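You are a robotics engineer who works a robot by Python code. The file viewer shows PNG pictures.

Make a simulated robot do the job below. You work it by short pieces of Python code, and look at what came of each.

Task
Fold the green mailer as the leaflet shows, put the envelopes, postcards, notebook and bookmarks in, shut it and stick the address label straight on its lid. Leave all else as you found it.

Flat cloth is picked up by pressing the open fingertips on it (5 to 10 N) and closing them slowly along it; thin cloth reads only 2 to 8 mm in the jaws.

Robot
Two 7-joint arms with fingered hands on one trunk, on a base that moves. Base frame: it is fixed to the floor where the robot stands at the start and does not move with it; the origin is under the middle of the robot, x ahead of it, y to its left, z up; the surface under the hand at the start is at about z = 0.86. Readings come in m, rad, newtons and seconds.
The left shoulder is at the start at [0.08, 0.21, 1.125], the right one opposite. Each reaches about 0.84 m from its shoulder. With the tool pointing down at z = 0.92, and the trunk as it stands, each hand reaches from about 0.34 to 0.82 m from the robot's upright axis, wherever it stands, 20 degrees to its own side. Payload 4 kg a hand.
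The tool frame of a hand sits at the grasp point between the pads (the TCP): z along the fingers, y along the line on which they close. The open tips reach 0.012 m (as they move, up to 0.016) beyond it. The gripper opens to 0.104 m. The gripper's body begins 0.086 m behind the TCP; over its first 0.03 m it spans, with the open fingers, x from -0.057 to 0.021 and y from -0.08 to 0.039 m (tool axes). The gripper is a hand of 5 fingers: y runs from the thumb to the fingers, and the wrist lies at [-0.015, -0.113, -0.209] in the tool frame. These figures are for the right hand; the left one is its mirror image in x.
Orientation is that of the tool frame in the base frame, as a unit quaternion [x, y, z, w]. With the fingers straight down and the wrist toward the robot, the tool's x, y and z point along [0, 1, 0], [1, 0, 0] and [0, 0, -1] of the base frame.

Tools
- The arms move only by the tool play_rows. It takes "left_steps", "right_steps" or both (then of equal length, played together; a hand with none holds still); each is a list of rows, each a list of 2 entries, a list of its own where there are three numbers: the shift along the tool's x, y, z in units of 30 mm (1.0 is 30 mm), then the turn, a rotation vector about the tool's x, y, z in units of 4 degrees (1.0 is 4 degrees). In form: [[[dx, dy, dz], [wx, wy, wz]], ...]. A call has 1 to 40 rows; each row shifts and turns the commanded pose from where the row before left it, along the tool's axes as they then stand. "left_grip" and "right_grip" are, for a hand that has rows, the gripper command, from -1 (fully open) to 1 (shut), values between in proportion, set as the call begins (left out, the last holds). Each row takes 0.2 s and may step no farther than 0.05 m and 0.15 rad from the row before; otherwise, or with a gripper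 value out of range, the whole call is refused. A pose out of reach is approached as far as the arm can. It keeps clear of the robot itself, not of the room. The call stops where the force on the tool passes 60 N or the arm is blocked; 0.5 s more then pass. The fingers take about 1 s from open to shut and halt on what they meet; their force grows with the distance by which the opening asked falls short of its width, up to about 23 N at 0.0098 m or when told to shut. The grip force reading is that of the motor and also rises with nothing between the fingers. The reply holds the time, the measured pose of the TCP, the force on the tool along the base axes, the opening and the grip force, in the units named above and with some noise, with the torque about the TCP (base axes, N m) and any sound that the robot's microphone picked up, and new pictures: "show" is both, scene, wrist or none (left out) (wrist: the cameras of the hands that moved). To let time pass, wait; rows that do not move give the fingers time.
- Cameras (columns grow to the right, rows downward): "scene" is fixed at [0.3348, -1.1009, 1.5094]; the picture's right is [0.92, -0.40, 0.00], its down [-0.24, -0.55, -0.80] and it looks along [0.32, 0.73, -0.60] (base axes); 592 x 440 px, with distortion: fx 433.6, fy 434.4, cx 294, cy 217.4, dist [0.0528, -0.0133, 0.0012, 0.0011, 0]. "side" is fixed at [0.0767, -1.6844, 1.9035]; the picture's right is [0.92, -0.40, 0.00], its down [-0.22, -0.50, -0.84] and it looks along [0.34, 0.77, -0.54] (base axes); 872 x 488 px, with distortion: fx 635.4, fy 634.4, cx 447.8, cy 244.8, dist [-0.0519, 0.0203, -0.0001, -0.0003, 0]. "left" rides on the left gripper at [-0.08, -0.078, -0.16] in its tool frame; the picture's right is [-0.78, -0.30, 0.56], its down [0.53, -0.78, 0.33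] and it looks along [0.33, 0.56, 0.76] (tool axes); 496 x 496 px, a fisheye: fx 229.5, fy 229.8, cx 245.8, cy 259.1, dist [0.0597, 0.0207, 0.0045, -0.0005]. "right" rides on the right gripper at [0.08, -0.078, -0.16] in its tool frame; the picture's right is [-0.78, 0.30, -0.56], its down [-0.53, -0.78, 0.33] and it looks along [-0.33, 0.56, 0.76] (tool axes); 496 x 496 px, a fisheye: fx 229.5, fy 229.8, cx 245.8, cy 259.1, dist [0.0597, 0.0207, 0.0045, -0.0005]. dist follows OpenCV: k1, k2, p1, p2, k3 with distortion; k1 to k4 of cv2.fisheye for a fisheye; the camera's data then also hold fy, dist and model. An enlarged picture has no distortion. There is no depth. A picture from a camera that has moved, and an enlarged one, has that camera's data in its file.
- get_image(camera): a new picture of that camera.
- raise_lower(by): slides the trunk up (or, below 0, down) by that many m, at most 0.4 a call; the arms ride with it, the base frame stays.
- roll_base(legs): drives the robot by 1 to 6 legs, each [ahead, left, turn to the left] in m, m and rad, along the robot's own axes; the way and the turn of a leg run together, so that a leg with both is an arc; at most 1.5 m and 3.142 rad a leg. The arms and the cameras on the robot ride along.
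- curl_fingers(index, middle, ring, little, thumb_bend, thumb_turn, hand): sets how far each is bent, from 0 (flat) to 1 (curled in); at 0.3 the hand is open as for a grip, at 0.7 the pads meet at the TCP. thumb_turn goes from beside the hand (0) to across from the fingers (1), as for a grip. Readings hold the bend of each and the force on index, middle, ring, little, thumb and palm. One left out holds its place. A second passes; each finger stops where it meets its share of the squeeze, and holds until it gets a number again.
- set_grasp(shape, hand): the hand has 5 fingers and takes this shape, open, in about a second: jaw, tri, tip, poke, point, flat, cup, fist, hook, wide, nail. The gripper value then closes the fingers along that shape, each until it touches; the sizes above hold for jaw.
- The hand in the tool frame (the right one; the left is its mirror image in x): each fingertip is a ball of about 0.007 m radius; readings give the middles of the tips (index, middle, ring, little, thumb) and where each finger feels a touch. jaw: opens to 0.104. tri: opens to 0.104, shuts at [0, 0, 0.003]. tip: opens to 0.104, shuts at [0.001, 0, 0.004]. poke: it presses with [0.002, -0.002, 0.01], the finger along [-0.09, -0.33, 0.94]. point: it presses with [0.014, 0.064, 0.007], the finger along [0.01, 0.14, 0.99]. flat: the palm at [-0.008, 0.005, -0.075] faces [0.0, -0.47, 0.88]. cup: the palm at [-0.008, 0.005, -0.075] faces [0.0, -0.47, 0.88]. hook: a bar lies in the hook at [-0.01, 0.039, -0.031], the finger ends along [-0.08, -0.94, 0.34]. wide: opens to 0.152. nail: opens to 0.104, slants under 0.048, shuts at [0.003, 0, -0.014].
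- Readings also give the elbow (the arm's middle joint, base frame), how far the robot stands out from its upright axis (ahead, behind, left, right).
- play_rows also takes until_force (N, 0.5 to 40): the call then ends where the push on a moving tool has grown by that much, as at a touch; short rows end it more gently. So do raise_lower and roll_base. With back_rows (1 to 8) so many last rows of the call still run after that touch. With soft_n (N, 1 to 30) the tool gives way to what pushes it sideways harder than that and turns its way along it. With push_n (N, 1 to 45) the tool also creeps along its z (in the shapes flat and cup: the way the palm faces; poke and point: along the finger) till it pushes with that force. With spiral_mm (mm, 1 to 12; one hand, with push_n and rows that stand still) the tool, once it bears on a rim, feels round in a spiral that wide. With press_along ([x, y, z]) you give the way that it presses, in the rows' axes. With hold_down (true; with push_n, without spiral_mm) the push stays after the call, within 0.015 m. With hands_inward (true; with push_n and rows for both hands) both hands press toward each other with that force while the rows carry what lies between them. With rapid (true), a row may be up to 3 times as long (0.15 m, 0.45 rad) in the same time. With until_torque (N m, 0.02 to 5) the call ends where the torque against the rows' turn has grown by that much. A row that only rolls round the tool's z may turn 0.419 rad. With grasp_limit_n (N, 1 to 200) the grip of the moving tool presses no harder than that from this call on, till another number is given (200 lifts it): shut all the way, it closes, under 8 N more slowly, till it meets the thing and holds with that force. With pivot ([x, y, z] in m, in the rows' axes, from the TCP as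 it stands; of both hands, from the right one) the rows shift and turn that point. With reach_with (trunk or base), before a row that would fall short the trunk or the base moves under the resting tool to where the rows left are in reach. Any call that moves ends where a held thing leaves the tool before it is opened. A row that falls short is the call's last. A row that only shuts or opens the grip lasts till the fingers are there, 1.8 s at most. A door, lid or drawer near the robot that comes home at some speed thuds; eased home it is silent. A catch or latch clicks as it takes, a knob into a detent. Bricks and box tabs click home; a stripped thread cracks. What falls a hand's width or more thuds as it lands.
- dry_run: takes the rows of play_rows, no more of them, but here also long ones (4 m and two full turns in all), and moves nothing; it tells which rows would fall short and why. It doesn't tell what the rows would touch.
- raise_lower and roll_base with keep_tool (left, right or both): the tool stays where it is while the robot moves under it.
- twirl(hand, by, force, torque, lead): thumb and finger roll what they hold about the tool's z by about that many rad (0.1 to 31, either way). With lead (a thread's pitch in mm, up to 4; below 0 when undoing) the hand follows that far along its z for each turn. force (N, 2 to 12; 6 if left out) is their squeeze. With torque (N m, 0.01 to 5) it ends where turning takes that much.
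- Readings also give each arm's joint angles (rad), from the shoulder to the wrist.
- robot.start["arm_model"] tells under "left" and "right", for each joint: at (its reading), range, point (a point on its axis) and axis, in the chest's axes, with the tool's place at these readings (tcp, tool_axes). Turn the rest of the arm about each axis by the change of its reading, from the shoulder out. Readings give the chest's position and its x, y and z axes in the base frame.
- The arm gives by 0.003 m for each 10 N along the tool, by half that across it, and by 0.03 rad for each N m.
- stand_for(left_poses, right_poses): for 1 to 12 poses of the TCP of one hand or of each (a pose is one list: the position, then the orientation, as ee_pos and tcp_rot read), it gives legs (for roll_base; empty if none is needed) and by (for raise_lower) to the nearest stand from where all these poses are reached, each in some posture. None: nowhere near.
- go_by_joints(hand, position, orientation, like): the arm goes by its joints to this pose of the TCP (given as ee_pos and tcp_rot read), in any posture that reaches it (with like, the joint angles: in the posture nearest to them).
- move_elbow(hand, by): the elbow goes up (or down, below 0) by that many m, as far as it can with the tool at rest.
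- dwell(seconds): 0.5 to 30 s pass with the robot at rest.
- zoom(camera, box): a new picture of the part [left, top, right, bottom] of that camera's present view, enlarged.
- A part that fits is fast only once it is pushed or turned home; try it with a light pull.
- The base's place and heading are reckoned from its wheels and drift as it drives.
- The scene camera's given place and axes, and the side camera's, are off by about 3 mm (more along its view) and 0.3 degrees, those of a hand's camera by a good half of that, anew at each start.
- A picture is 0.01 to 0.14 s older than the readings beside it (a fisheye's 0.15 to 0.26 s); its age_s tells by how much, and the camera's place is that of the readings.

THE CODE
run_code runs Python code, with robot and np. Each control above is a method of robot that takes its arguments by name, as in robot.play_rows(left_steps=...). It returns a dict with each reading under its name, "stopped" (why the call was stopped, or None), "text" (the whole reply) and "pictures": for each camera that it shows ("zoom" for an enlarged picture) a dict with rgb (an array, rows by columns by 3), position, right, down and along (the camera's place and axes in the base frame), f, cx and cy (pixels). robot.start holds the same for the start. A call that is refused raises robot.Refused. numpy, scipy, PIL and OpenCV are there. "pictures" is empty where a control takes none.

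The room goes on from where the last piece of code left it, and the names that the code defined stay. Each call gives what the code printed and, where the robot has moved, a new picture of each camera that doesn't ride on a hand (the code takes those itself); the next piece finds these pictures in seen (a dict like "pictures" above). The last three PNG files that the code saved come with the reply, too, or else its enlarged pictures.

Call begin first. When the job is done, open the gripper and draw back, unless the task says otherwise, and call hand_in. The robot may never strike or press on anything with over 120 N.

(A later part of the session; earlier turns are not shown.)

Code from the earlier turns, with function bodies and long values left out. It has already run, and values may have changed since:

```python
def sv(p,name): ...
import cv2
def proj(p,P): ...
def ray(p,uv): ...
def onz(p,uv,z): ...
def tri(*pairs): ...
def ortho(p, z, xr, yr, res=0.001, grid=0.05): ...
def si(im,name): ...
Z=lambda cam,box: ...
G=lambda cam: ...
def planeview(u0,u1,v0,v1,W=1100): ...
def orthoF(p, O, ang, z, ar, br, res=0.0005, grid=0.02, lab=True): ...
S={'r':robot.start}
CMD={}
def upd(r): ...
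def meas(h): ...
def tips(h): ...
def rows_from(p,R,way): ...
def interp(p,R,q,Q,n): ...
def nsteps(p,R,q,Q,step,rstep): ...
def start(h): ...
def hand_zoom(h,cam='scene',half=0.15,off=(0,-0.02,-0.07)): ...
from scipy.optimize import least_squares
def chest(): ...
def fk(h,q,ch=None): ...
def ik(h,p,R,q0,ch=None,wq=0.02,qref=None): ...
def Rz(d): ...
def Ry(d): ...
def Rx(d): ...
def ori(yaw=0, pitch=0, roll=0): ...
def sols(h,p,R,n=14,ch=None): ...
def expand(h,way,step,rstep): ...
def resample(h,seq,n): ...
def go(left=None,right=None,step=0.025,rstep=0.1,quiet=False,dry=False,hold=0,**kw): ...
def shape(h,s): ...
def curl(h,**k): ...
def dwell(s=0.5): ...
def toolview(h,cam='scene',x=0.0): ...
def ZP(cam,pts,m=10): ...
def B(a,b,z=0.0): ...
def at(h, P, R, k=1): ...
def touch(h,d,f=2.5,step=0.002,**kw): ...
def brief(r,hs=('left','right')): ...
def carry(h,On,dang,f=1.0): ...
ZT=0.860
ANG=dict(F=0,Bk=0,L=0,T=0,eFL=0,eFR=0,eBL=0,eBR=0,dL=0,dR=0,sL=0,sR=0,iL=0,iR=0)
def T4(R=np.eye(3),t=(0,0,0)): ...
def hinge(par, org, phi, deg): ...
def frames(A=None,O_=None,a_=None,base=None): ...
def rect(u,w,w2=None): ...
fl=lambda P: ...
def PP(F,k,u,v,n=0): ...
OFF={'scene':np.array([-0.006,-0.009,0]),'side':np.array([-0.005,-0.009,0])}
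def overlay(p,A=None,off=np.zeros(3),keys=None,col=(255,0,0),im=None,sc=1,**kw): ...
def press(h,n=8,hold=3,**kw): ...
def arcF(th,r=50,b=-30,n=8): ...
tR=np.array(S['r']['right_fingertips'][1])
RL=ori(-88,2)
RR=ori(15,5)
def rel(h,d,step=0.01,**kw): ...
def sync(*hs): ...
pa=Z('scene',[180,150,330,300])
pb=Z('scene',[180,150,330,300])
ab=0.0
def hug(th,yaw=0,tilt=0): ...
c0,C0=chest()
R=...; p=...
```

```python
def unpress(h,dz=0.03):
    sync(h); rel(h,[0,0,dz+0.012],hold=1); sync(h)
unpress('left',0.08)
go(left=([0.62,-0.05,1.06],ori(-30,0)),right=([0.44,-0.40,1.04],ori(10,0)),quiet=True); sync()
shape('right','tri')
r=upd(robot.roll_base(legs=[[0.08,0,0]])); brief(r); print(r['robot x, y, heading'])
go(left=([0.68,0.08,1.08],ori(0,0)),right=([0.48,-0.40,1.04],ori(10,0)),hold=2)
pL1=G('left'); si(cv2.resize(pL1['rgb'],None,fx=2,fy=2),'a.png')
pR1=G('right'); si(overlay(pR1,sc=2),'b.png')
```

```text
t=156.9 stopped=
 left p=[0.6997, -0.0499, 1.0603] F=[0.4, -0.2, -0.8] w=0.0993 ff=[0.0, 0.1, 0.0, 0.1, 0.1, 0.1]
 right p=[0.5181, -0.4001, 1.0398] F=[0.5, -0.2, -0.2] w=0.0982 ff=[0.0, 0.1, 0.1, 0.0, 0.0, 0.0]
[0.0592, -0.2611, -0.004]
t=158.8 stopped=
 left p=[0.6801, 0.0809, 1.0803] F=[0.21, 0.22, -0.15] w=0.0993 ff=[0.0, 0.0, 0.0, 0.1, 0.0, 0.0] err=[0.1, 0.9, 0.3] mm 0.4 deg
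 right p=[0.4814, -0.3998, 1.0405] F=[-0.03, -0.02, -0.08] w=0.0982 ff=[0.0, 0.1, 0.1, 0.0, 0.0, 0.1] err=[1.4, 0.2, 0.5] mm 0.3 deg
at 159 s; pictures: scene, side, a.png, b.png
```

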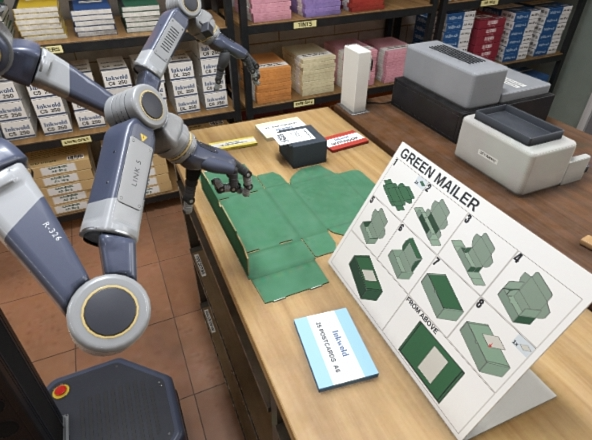

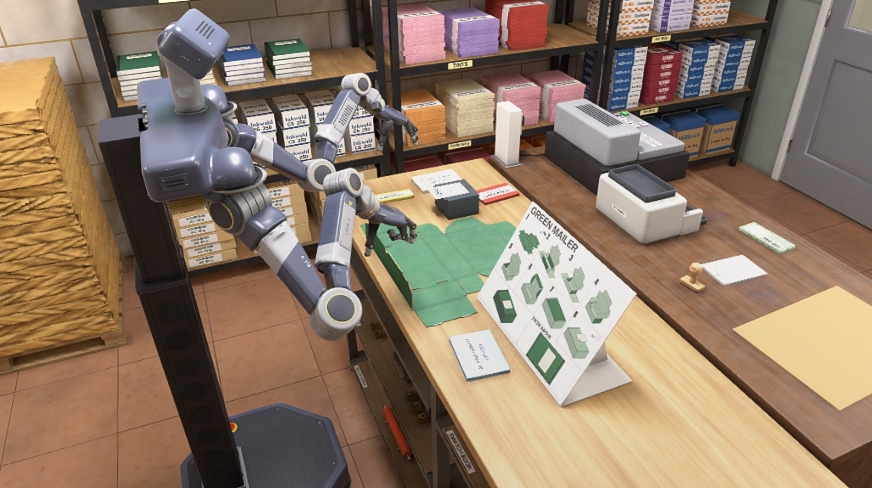

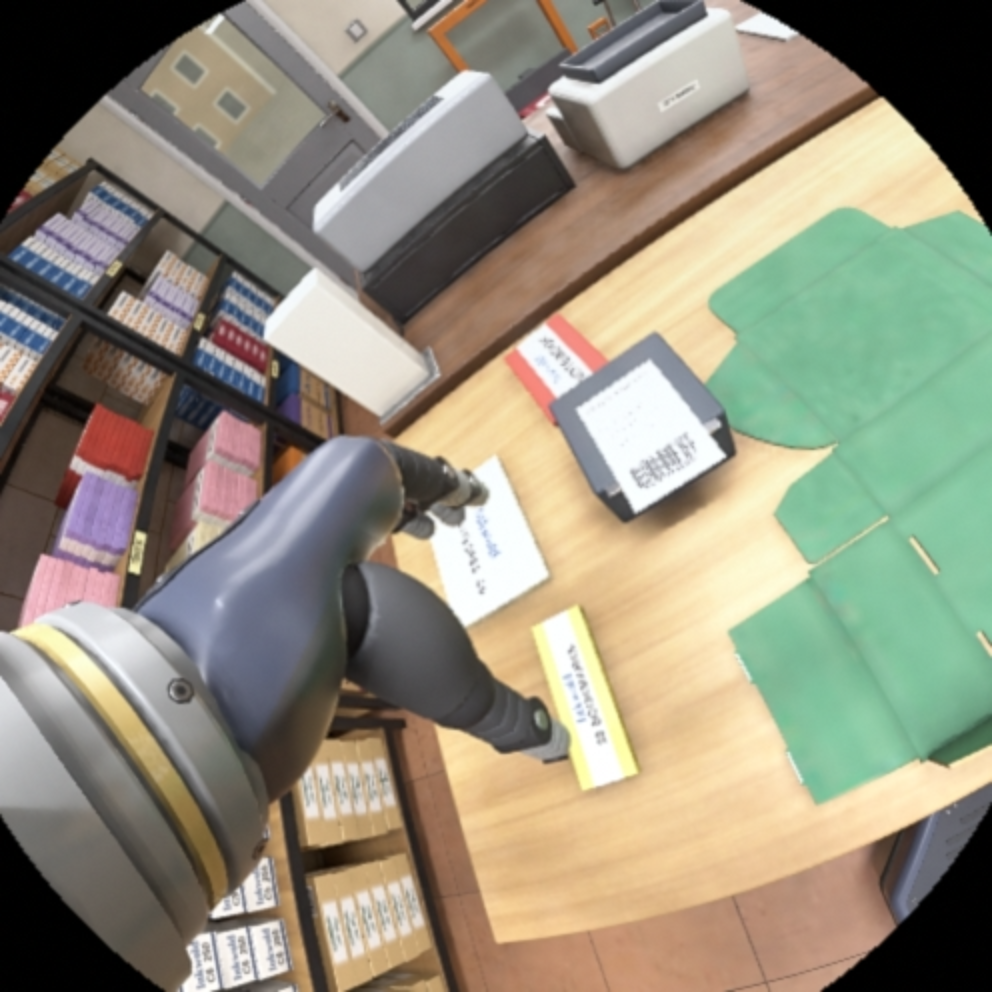

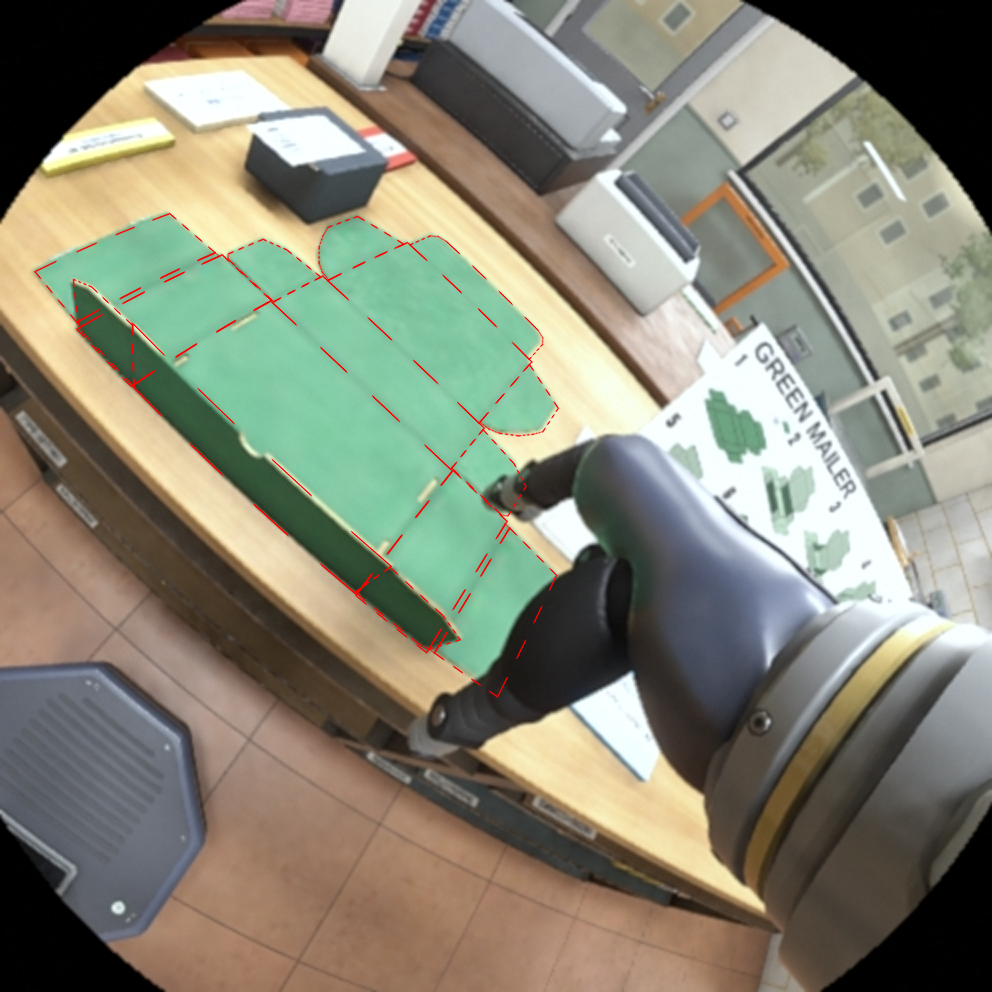

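```python
h2=lambda u,v:((u+0.5)/2-0.5,(v+0.5)/2-0.5)
for a,b in (((636,514),(246,127)),((727,457),(293,166)),((648,361),(357,147))):
    print(tri((pL1,h2(*a)),(pR1,h2(*b))))
sync()
go(right=(B(-76,0,110),ori(0,0)),right_grip=0.0,hold=2)
print(S['r']['right_fingertips'])
go(right=(B(-76,0,38),ori(0,0)),step=0.012,until_force=4)
si(overlay(G('right'),sc=2),'b.png')
```

```text
(array([0.75714788, 0.02598015, 0.93238179]), [0.0008593698487407954, 0.0008593698487408266])
(array([ 0.75400945, -0.05155107,  0.93490155]), [0.0008213704871161171, 0.0008213704871161893])
(array([ 0.85970718, -0.04857833,  0.9407757 ]), [0.003179341391228396, 0.003179341391228375])
t=164.0 stopped=
 right p=[0.5179, -0.2603, 0.9688] F=[-0.23, -0.14, -0.35] w=0.0521 ff=[0.0, 0.1, 0.1, 0.0, 0.0, 0.0] err=[0.9, -1.3, -1.2] mm 0.4 deg
[[0.0092, 0.0323, 0.0033], [-0.0089, 0.0343, 0.003], [-0.0243, -0.0066, -0.0543], [-0.0377, -0.0083, -0.0611], [-0.0003, -0.0341, 0.003]]
t=167.6 stopped=stopped in row 6 (right hand): the force on the tool changed by as much as 
 right p=[0.5165, -0.2607, 0.9034] F=[1.1, -0.5, 1.0] w=0.0521 ff=[0.0, 0.0, 0.6, 0.1, 0.0, 0.0] touch=[None, None, [-0.0274, 0.0011, -0.0318], None, None]
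 stopped in row 6 (right hand): the force on the tool changed by as much as was asked; the commanded pose now lies on the row's line, as far along as the tool got
at 168 s; pictures: scene, side, b.png
```

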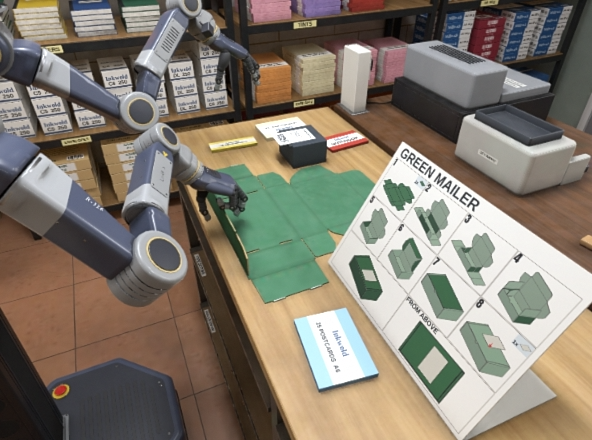

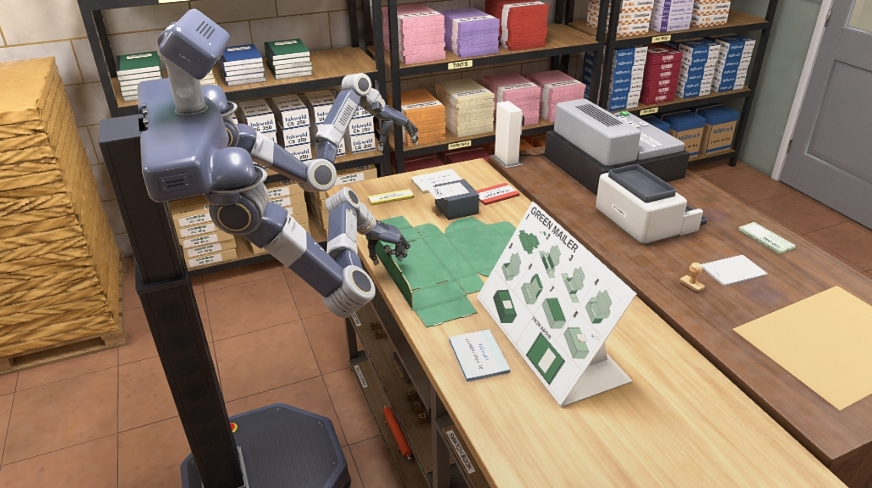

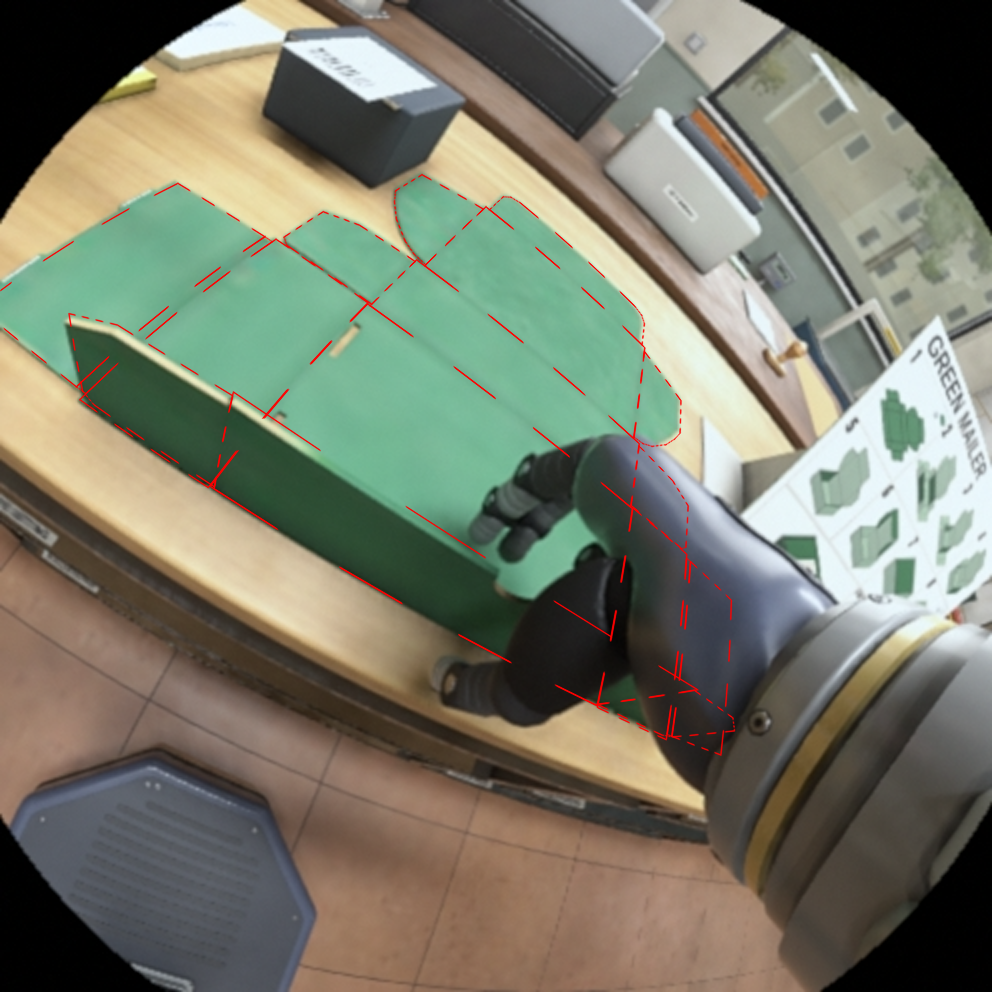

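```python
sync('right'); rel('right',[0,0,0.004])
def grip(h,g,n=3,**kw):
    r=upd(robot.play_rows(**{h+'_steps':[[[0,0,0],[0,0,0]]]*n,h+'_grip':g},**kw)); brief(r,[h]); return r
grip('right',1,8,grasp_limit_n=14)
p,R=start('right')
go(right=(p+[-0.073,0,0],R),step=0.008,hold=2)
Ob=np.array([0.520,-0.259])
si(overlay(G('right'),sc=2),'b.png'); si(overlay(Z('scene',[130,140,400,330]),off=OFF['scene'],sc=1.5),'a.png')
```

```text
t=171.8 stopped=
 right p=[0.5181, -0.2604, 0.907] F=[-0.07, 0.03, -0.12] w=0.0001 ff=[9.0, 4.2, 0.0, 0.0, 13.4, 0.1] err=[1.6, 0.3, -0.4] mm 0.0 deg touch=[[0.0072, -0.0025, 0.0044], [-0.0102, -0.0022, 0.0025], None, None, [0.0005, -0.0056, 0.003]]
t=174.3 stopped=
 right p=[0.4451, -0.2617, 0.9077] F=[0.15, -0.09, 0.06] w=0.0001 ff=[8.3, 4.9, 0.0, 0.0, 13.4, 0.0] err=[1.6, -1.0, 0.3] mm 0.0 deg touch=[[0.0065, -0.0021, 0.0048], [-0.0078, -0.0006, 0.0034], None, None, [0.0005, -0.0046, 0.0029]]
at 174 s; pictures: scene, side, b.png, a.png
```

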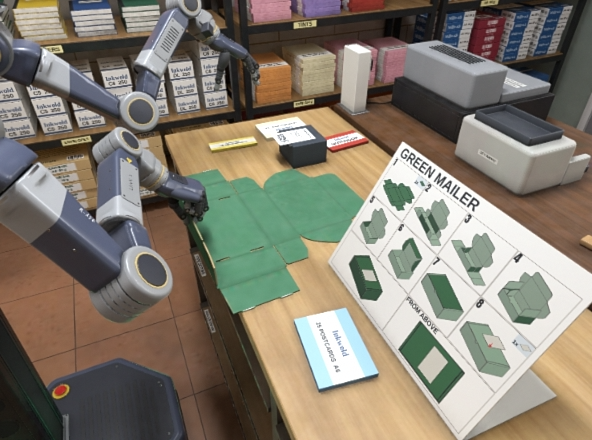

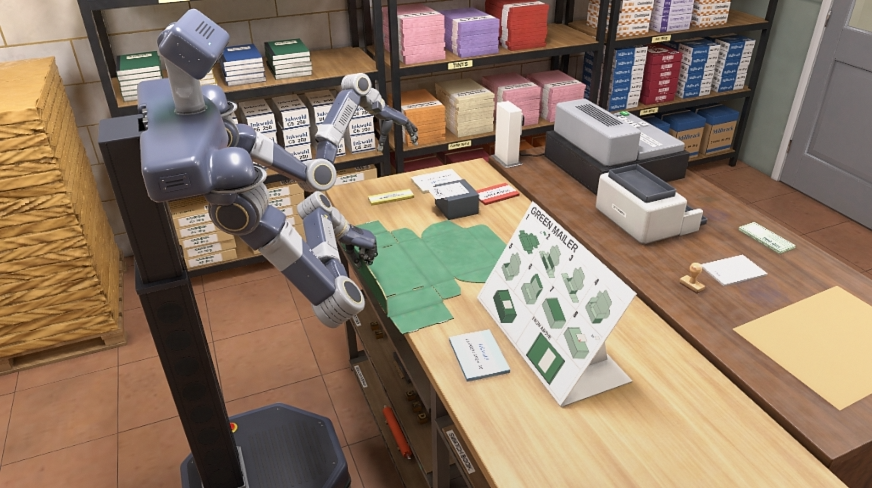

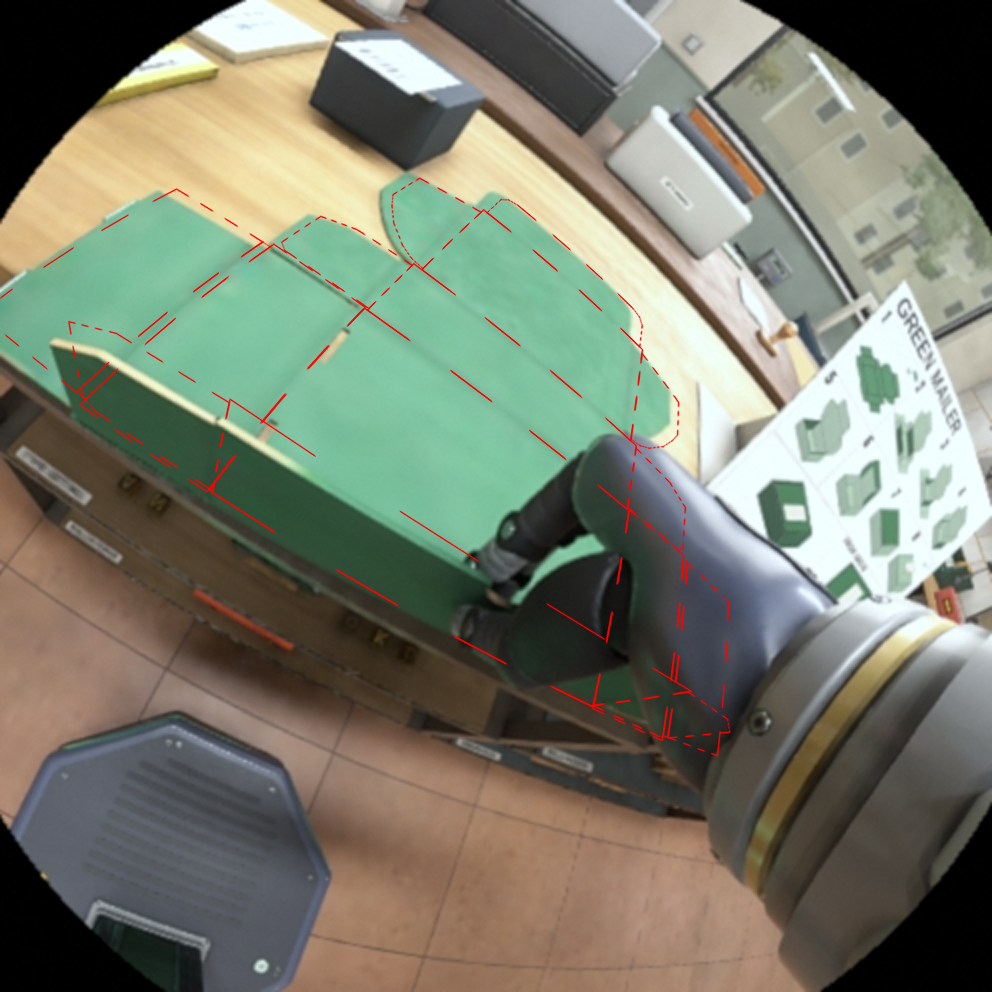

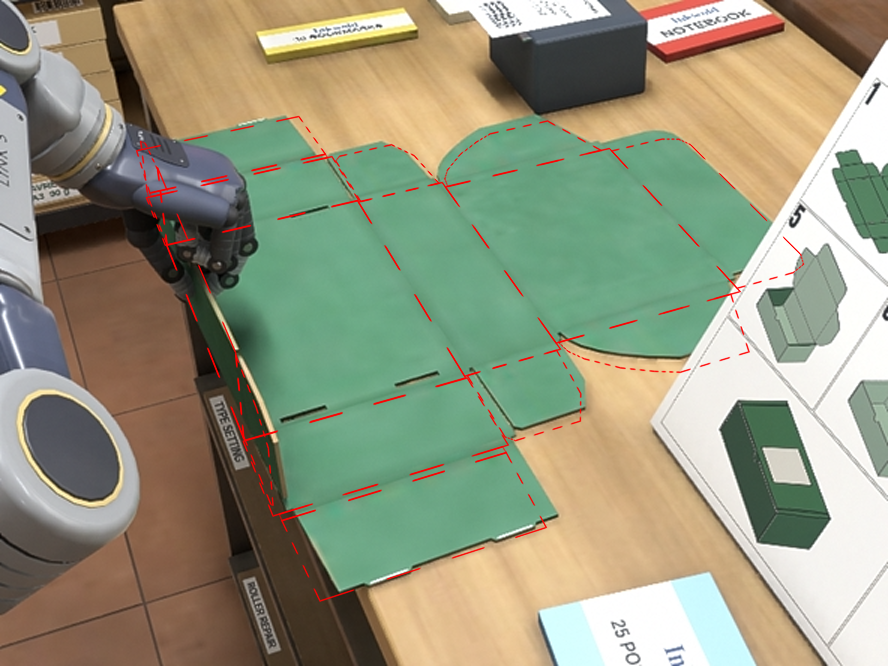

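```python
p,R=start('right')
go(right=(p,Rz(-2)@R),rstep=0.01,quiet=True)
P0,Rg=start('right'); E=np.array([0.4745,P0[1],0.860])
def seesaw(d): return (E+Ry(-d)@(P0-E),Ry(-d)@Rg)
print(Ry(-20)@np.array([1,0,0]))
go(right=[seesaw(d) for d in (5,10,15,20,25)],step=0.003,rstep=0.03,hold=3)
si(cv2.resize(G('right')['rgb'],None,fx=2,fy=2),'b.png'); si(cv2.resize(Z('scene',[130,110,400,330])['rgb'],None,fx=1.5,fy=1.5),'a.png')
si(cv2.resize(G('left')['rgb'],None,fx=2,fy=2),'c.png')
```

```text
[0.93969262 0.         0.34202014]
t=179.1 stopped=
 right p=[0.4258, -0.2618, 0.8907] F=[-0.42, -0.92, 2.71] w=0.0001 ff=[7.8, 5.8, 0.0, 0.0, 12.9, 0.0] err=[-0.6, -1.1, 0.8] mm 0.2 deg touch=[[0.0084, -0.0013, 0.0043], [-0.0095, 0.0001, 0.0038], None, None, [0.0006, -0.0045, 0.0027]]
at 179 s; pictures: scene, side, b.png, a.png, c.png
```

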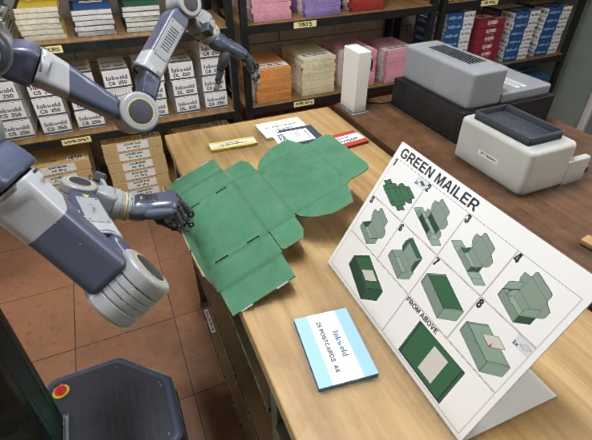

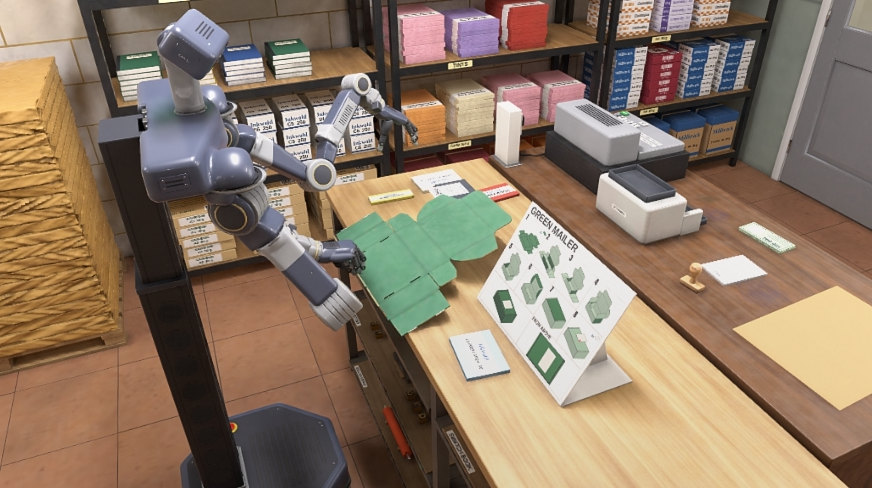

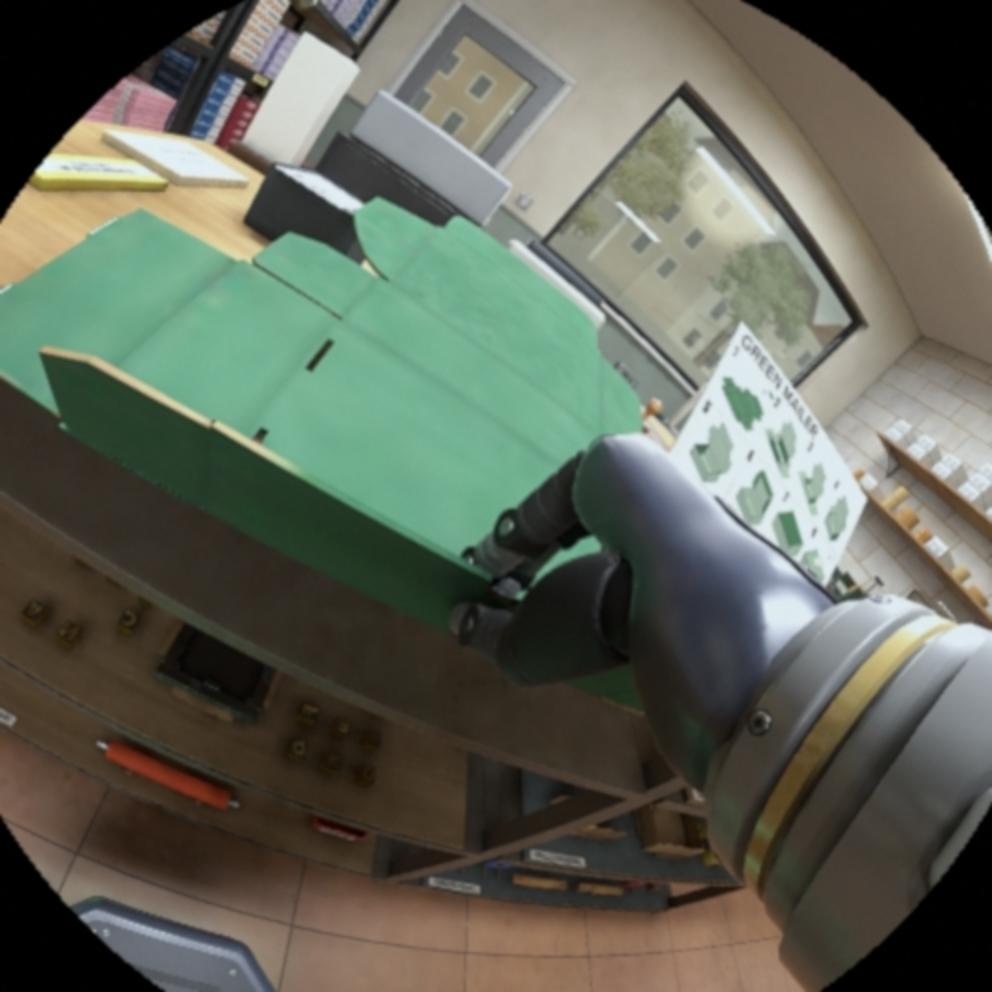

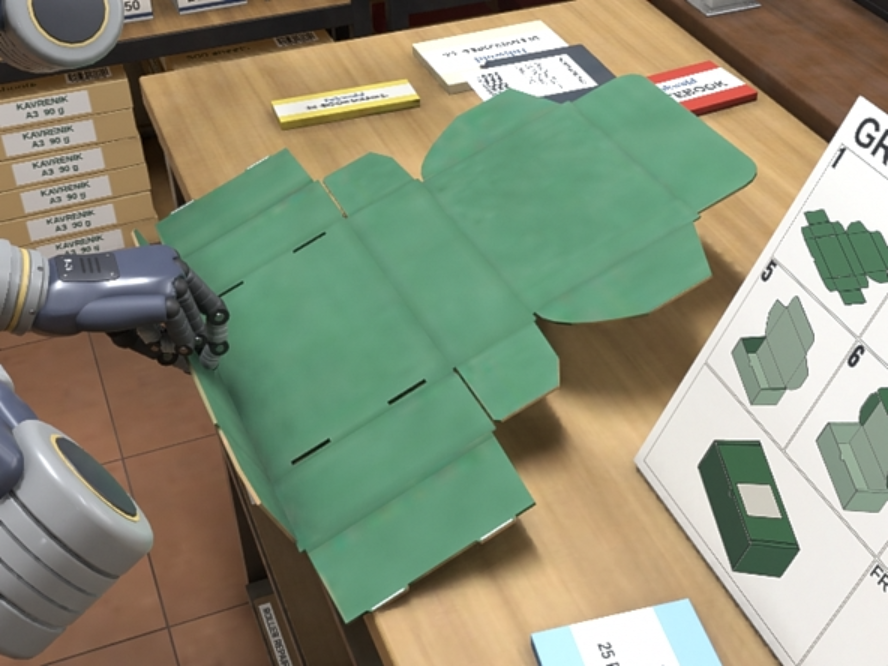

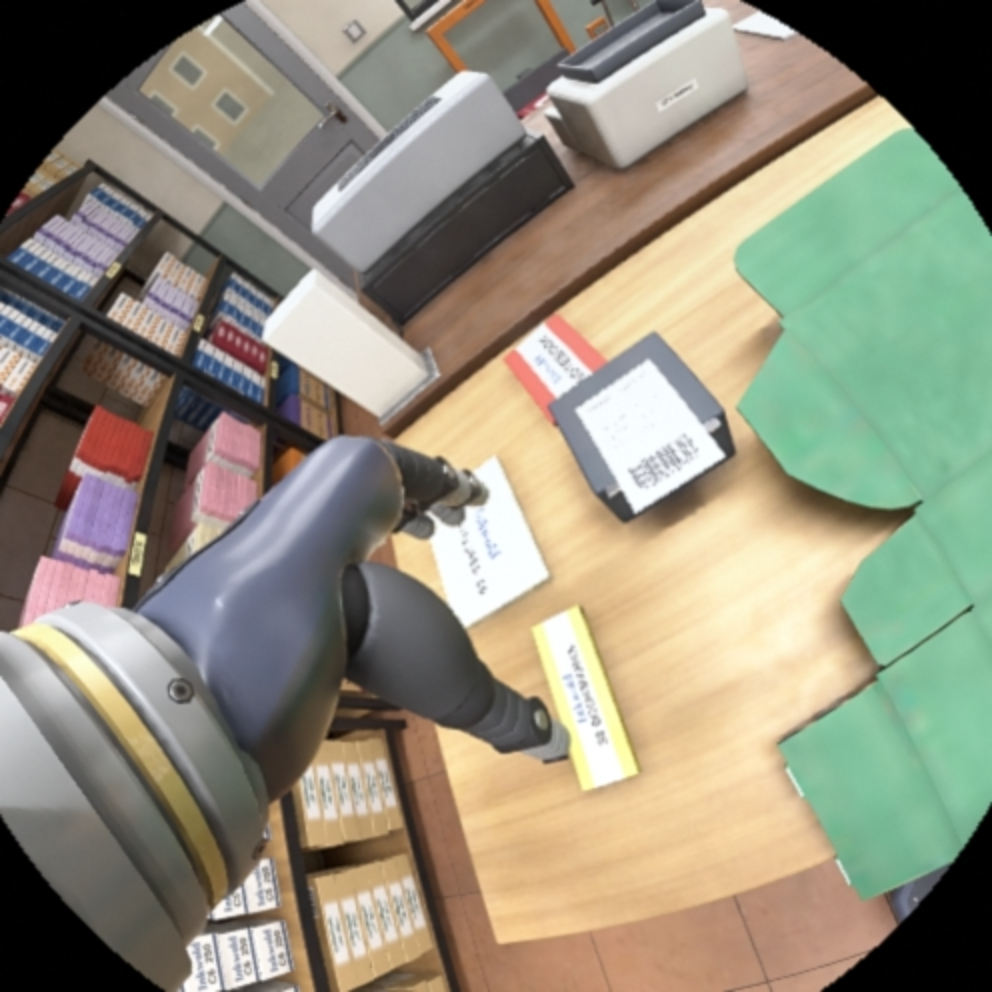

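```python
def fit(obs,names,pose='planar',x0=None,verbose=True):
    # obs: (pic,scale,off,[(panel,u,v,px,py),...])
    n0={'planar':3,'full':6,'none':0}[pose]
    def mk(x):
        A=dict(zip(names,x[n0:]))
        if pose=='none': return frames(A),A
        if pose=='planar': return frames(A,O_=x[:2]/1000,a_=x[2]),A
        return frames(A,base=T4(Rz(x[2])@Ry(-x[4])@Rx(x[5]),[x[0],x[1],x[3]])),A
    def f(x):
        F,A=mk(x); e=[]
        for p,sc,off,L in obs:
            for k,u,v,px,py in L:
                e+=list((proj(p,PP(F,k,u,v,1)+off)+0.5)*sc-0.5-[px,py])
        return np.r_[e,0.02*(x-xi)]
    xi=np.array(([Ob[0]*1000,Ob[1]*1000,ab,ZT*1000+1,0,0][:n0])+[ANG[k] for k in names],float)
    if x0 is not None: xi=np.array(x0,float)
    s=least_squares(f,xi)
    if verbose: print('pose',np.round(s.x[:n0],1),dict(zip(names,np.round(s.x[n0:],1).tolist())),'res',np.round(s.fun[:-len(xi)],1))
    return s.x,mk(s.x)[0]
ps_=Z('scene',[130,110,400,330]); pl2=G('left'); Z0=np.zeros(3)
x,F=fit([(ps_,1.5,OFF['scene'],[('base',78,-121,455,367),('L',0,-111.5,535,315),('L',151,-111.5,700,214),('L',0,111.5,423,181),('base',78,121,347,216),('iR',71,72,535,503),('iR',71,-72,346,622),('iL',71,-72,287,148)]),
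 (pl2,2,Z0,[('L',0,111.5,920,503),('L',151,111.5,783,318),('base',78,121,972,607),('iL',71,-72,779,743),('iL',71,72,860,897)])],['Bk','L'],'full')
for k,u,v in (('Bk',0,119),('L',0,111),('L',50,111),('L',100,111),('L',151,111),('T',67,89),('dL',64,-66),('dL',64,-121),('eBL',74,-54),('eBL',74,-7),('iL',71,-72)): print(k,u,v,np.round(PP(F,k,u,v),3))
```

```text
pose [ 516.2 -257.3    2.3  876.8   20.5   -1.1] {'Bk': -4.4, 'L': 4.0} res [-2.3  2.2 -1.9  0.4  0.1 -1.8 -0.9  2.1 -2.9  0.5  0.5 -1.5 -1.2  2.5
 -0.5 -1.6  0.5 -2.8 -5.4  1.  -0.5 -1.9 -1.4 -2.2  3.   0.2]
Bk 0 119 [ 0.585 -0.135  0.902]
L 0 111 [ 0.656 -0.141  0.922]
L 50 111 [ 0.702 -0.139  0.94 ]
L 100 111 [ 0.749 -0.137  0.957]
L 151 111 [ 0.797 -0.135  0.974]
T 67 89 [ 0.861 -0.155  0.998]
dL 64 -66 [ 0.715 -0.074  0.944]
dL 64 -121 [ 0.767 -0.072  0.963]
eBL 74 -54 [ 0.635 -0.06   0.916]
eBL 74 -7 [ 0.589 -0.061  0.903]
iL 71 -72 [0.574 0.017 0.897]
at 179 s; pictures: 181_zoom.png
```

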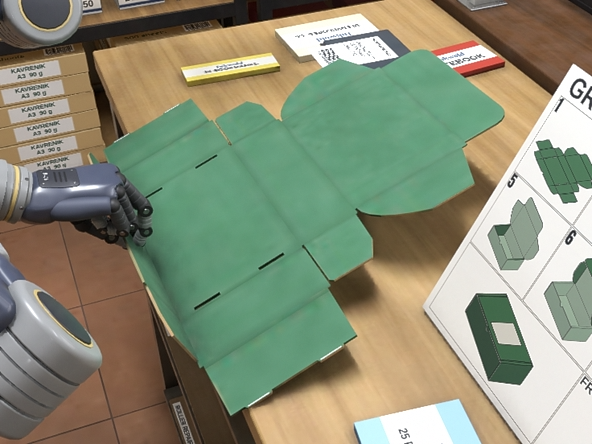

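```python
sync('left')
wl=[([0.68,-0.0,1.09],hug(90)),([0.69,-0.03,1.02],hug(35)),([0.70,-0.045,0.945],hug(32))]
go(left=wl+[([0.707,-0.128,0.942],hug(32))],dry=True)
q=np.array(S['r']['left_joint angles'])
for p,R in expand('left',wl+[([0.707,-0.128,0.942],hug(32))],0.05,0.3):
    q,e,er=ik('left',p,R,q); print(np.round(q,2),round(e,3),round(er,3),np.round(fk('left',q)[2][[3,5]],2).tolist())
```

```text
every row is in reach
left fingertips at the last pose, as now bent (base frame): [[0.743, -0.132, 0.894], [0.729, -0.132, 0.885], [0.714, -0.128, 0.876], [0.701, -0.109, 0.87], [0.676, -0.131, 0.991]]
[ 0.07  1.05  0.61  1.25 -0.01 -1.72 -0.45] 0.0 0.0 [[0.39, -0.04, 1.11], [0.57, 0.14, 1.28]]
[ 0.1   1.08  0.74  1.17  0.11 -1.77 -0.4 ] 0.0 0.0 [[0.4, -0.04, 1.12], [0.57, 0.17, 1.26]]
[ 0.12  1.09  0.87  1.08  0.22 -1.8  -0.34] 0.0 0.0 [[0.4, -0.03, 1.12], [0.57, 0.2, 1.22]]
[ 0.13  1.09  1.01  0.99  0.32 -1.82 -0.29] 0.0 0.0 [[0.4, -0.03, 1.12], [0.57, 0.22, 1.18]]
[ 0.14  1.07  1.14  0.9   0.43 -1.83 -0.23] 0.0 0.0 [[0.4, -0.03, 1.12], [0.57, 0.22, 1.13]]
[ 0.12  1.04  1.28  0.82  0.53 -1.83 -0.17] 0.0 0.0 [[0.4, -0.04, 1.11], [0.57, 0.21, 1.07]]
[ 0.09  1.03  1.25  0.86  0.42 -1.82  0.02] 0.0 0.0 [[0.4, -0.04, 1.11], [0.57, 0.2, 1.08]]
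[ 0.08  1.04  1.21  0.85  0.31 -1.81  0.21] 0.0 0.0 [[0.4, -0.05, 1.11], [0.58, 0.19, 1.09]]
[ 0.09  1.05  1.16  0.81  0.19 -1.81  0.4 ] 0.0 0.0 [[0.4, -0.04, 1.12], [0.59, 0.19, 1.1]]
[ 0.12  1.08  1.11  0.7   0.09 -1.8   0.59] 0.0 0.0 [[0.4, -0.03, 1.12], [0.61, 0.18, 1.1]]
[ 0.16  1.06  1.11  0.57  0.07 -1.7   0.56] 0.0 0.0 [[0.4, -0.03, 1.12], [0.62, 0.17, 1.07]]
[ 0.22  1.05  1.09  0.39  0.06 -1.58  0.54] 0.0 0.0 [[0.39, -0.01, 1.11], [0.63, 0.16, 1.03]]
[ 0.09  1.01  1.12  0.5   0.09 -1.57  0.57] 0.0 0.0 [[0.39, -0.04, 1.11], [0.63, 0.12, 1.03]]
[-0.03  0.99  1.14  0.58  0.11 -1.54  0.61] 0.0 0.0 [[0.39, -0.07, 1.1], [0.63, 0.08, 1.03]]
at 179 s; pictures: scene, side
```

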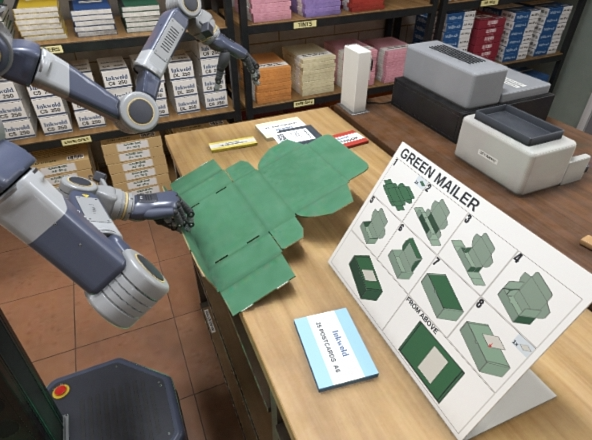

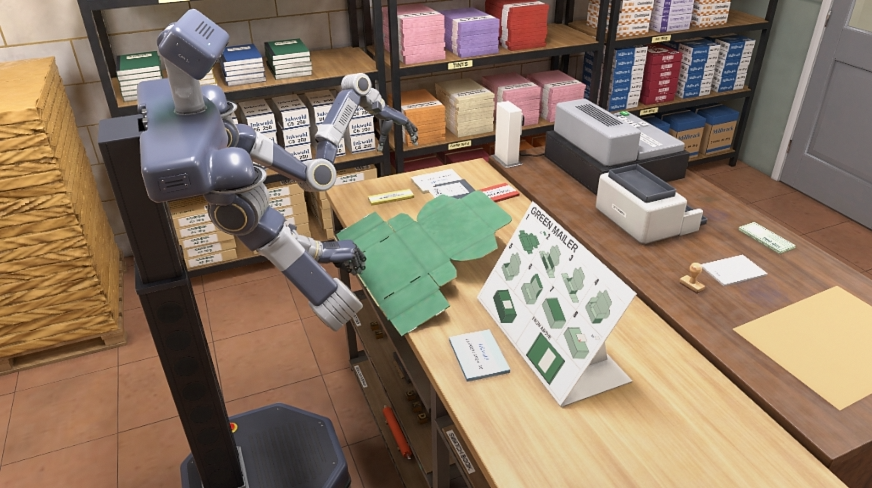

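```python
go(left=wl[:2],left_grip=0.0,quiet=True)
go(left=wl[2],step=0.012,until_force=4)
si(cv2.resize(Z('scene',[180,80,380,230])['rgb'],None,fx=1.5,fy=1.5),'a.png')
si(cv2.resize(G('left')['rgb'],None,fx=2,fy=2),'c.png'); print(tips('left'))
```

```text
t=189.0 stopped=
 left p=[0.7006, -0.0448, 0.9437] F=[-0.2, 0.0, 0.1] w=0.0519 ff=[0.0, 0.0, 0.0, 0.0, 0.0, 0.0] err=[0.6, 0.2, -1.3] mm 0.3 deg
[[ 0.72340301 -0.04914224  0.91911712]
 [ 0.70820089 -0.04914897  0.90985723]
 [ 0.69615136 -0.04425635  0.90100675]
 [ 0.68334532 -0.03336488  0.89109255]
 [ 0.68276846 -0.04845406  0.97241975]]
at 189 s; pictures: scene, side, a.png, c.png
```

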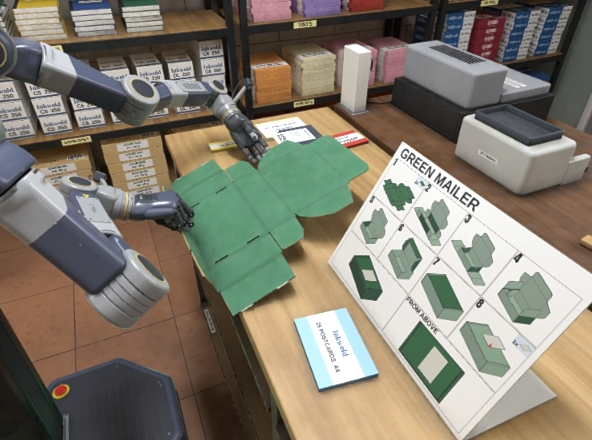

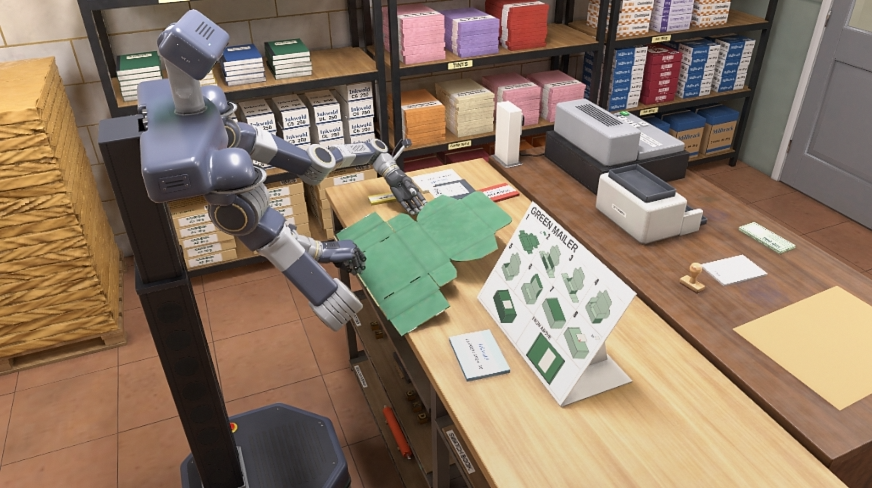

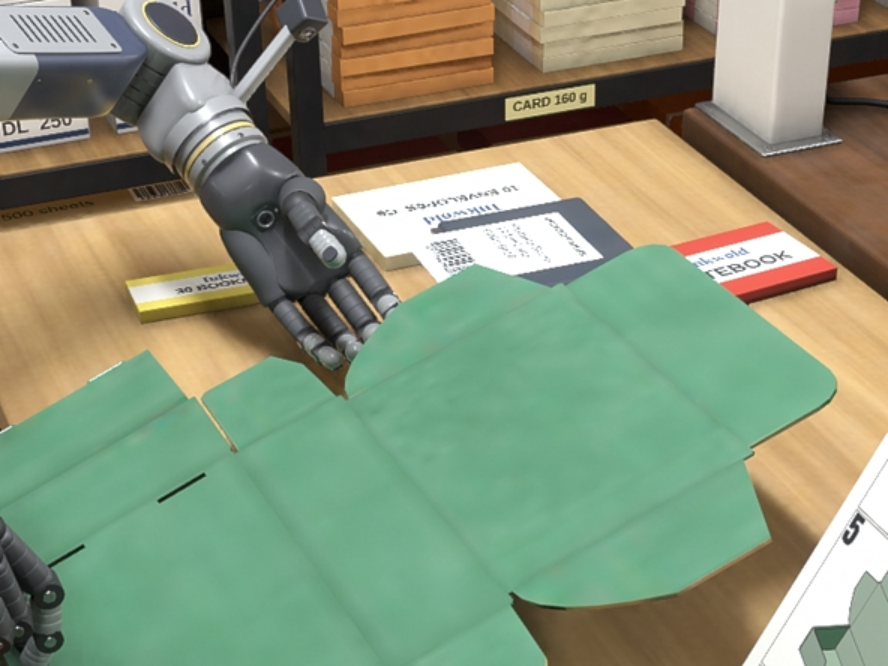

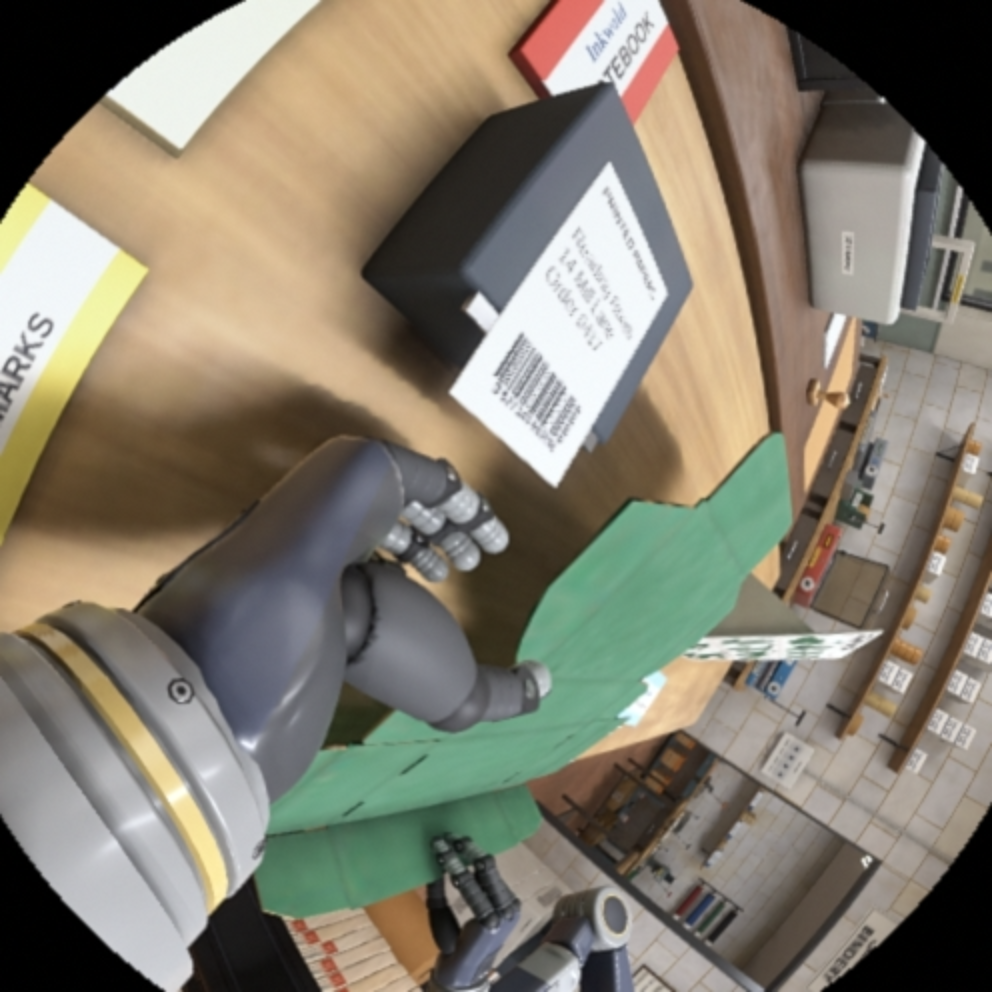

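```python
pLab=G('left')
go(left=([0.705,-0.132,0.941],hug(30)),step=0.008,until_force=3)
grip('left',1,8,grasp_limit_n=6)
si(cv2.resize(Z('scene',[130,110,400,330])['rgb'],None,fx=1.5,fy=1.5),'a.png')
si(cv2.resize(G('left')['rgb'],None,fx=2,fy=2),'c.png'); print(tips('left'))
```

```text
t=193.2 stopped=
 left p=[0.7052, -0.133, 0.9408] F=[-0.3, 0.0, 0.0] w=0.0519 ff=[0.0, 0.1, 0.1, 0.0, 0.0, 0.0] err=[0.2, -1.0, -0.2] mm 0.2 deg
t=196.6 stopped=
 left p=[0.7051, -0.1332, 0.9411] F=[-0.19, -0.12, -0.07] w=0.0002 ff=[4.5, 0.5, 0.9, 0.0, 5.6, 0.0] err=[0.1, -1.2, 0.1] mm 0.3 deg touch=[[-0.0077, 0.001, 0.0053], [0.0106, -0.0032, 0.0032], [0.0271, -0.0058, 0.0009], None, [0.0009, -0.0039, 0.0033]]
[[ 0.71308211 -0.13811979  0.93924216]
 [ 0.69735089 -0.1366395   0.93209883]
 [ 0.68132903 -0.13346554  0.92687044]
 [ 0.66932804 -0.12129095  0.91797856]
 [ 0.70024468 -0.13551498  0.94926191]]
at 197 s; pictures: scene, side, a.png, c.png
```

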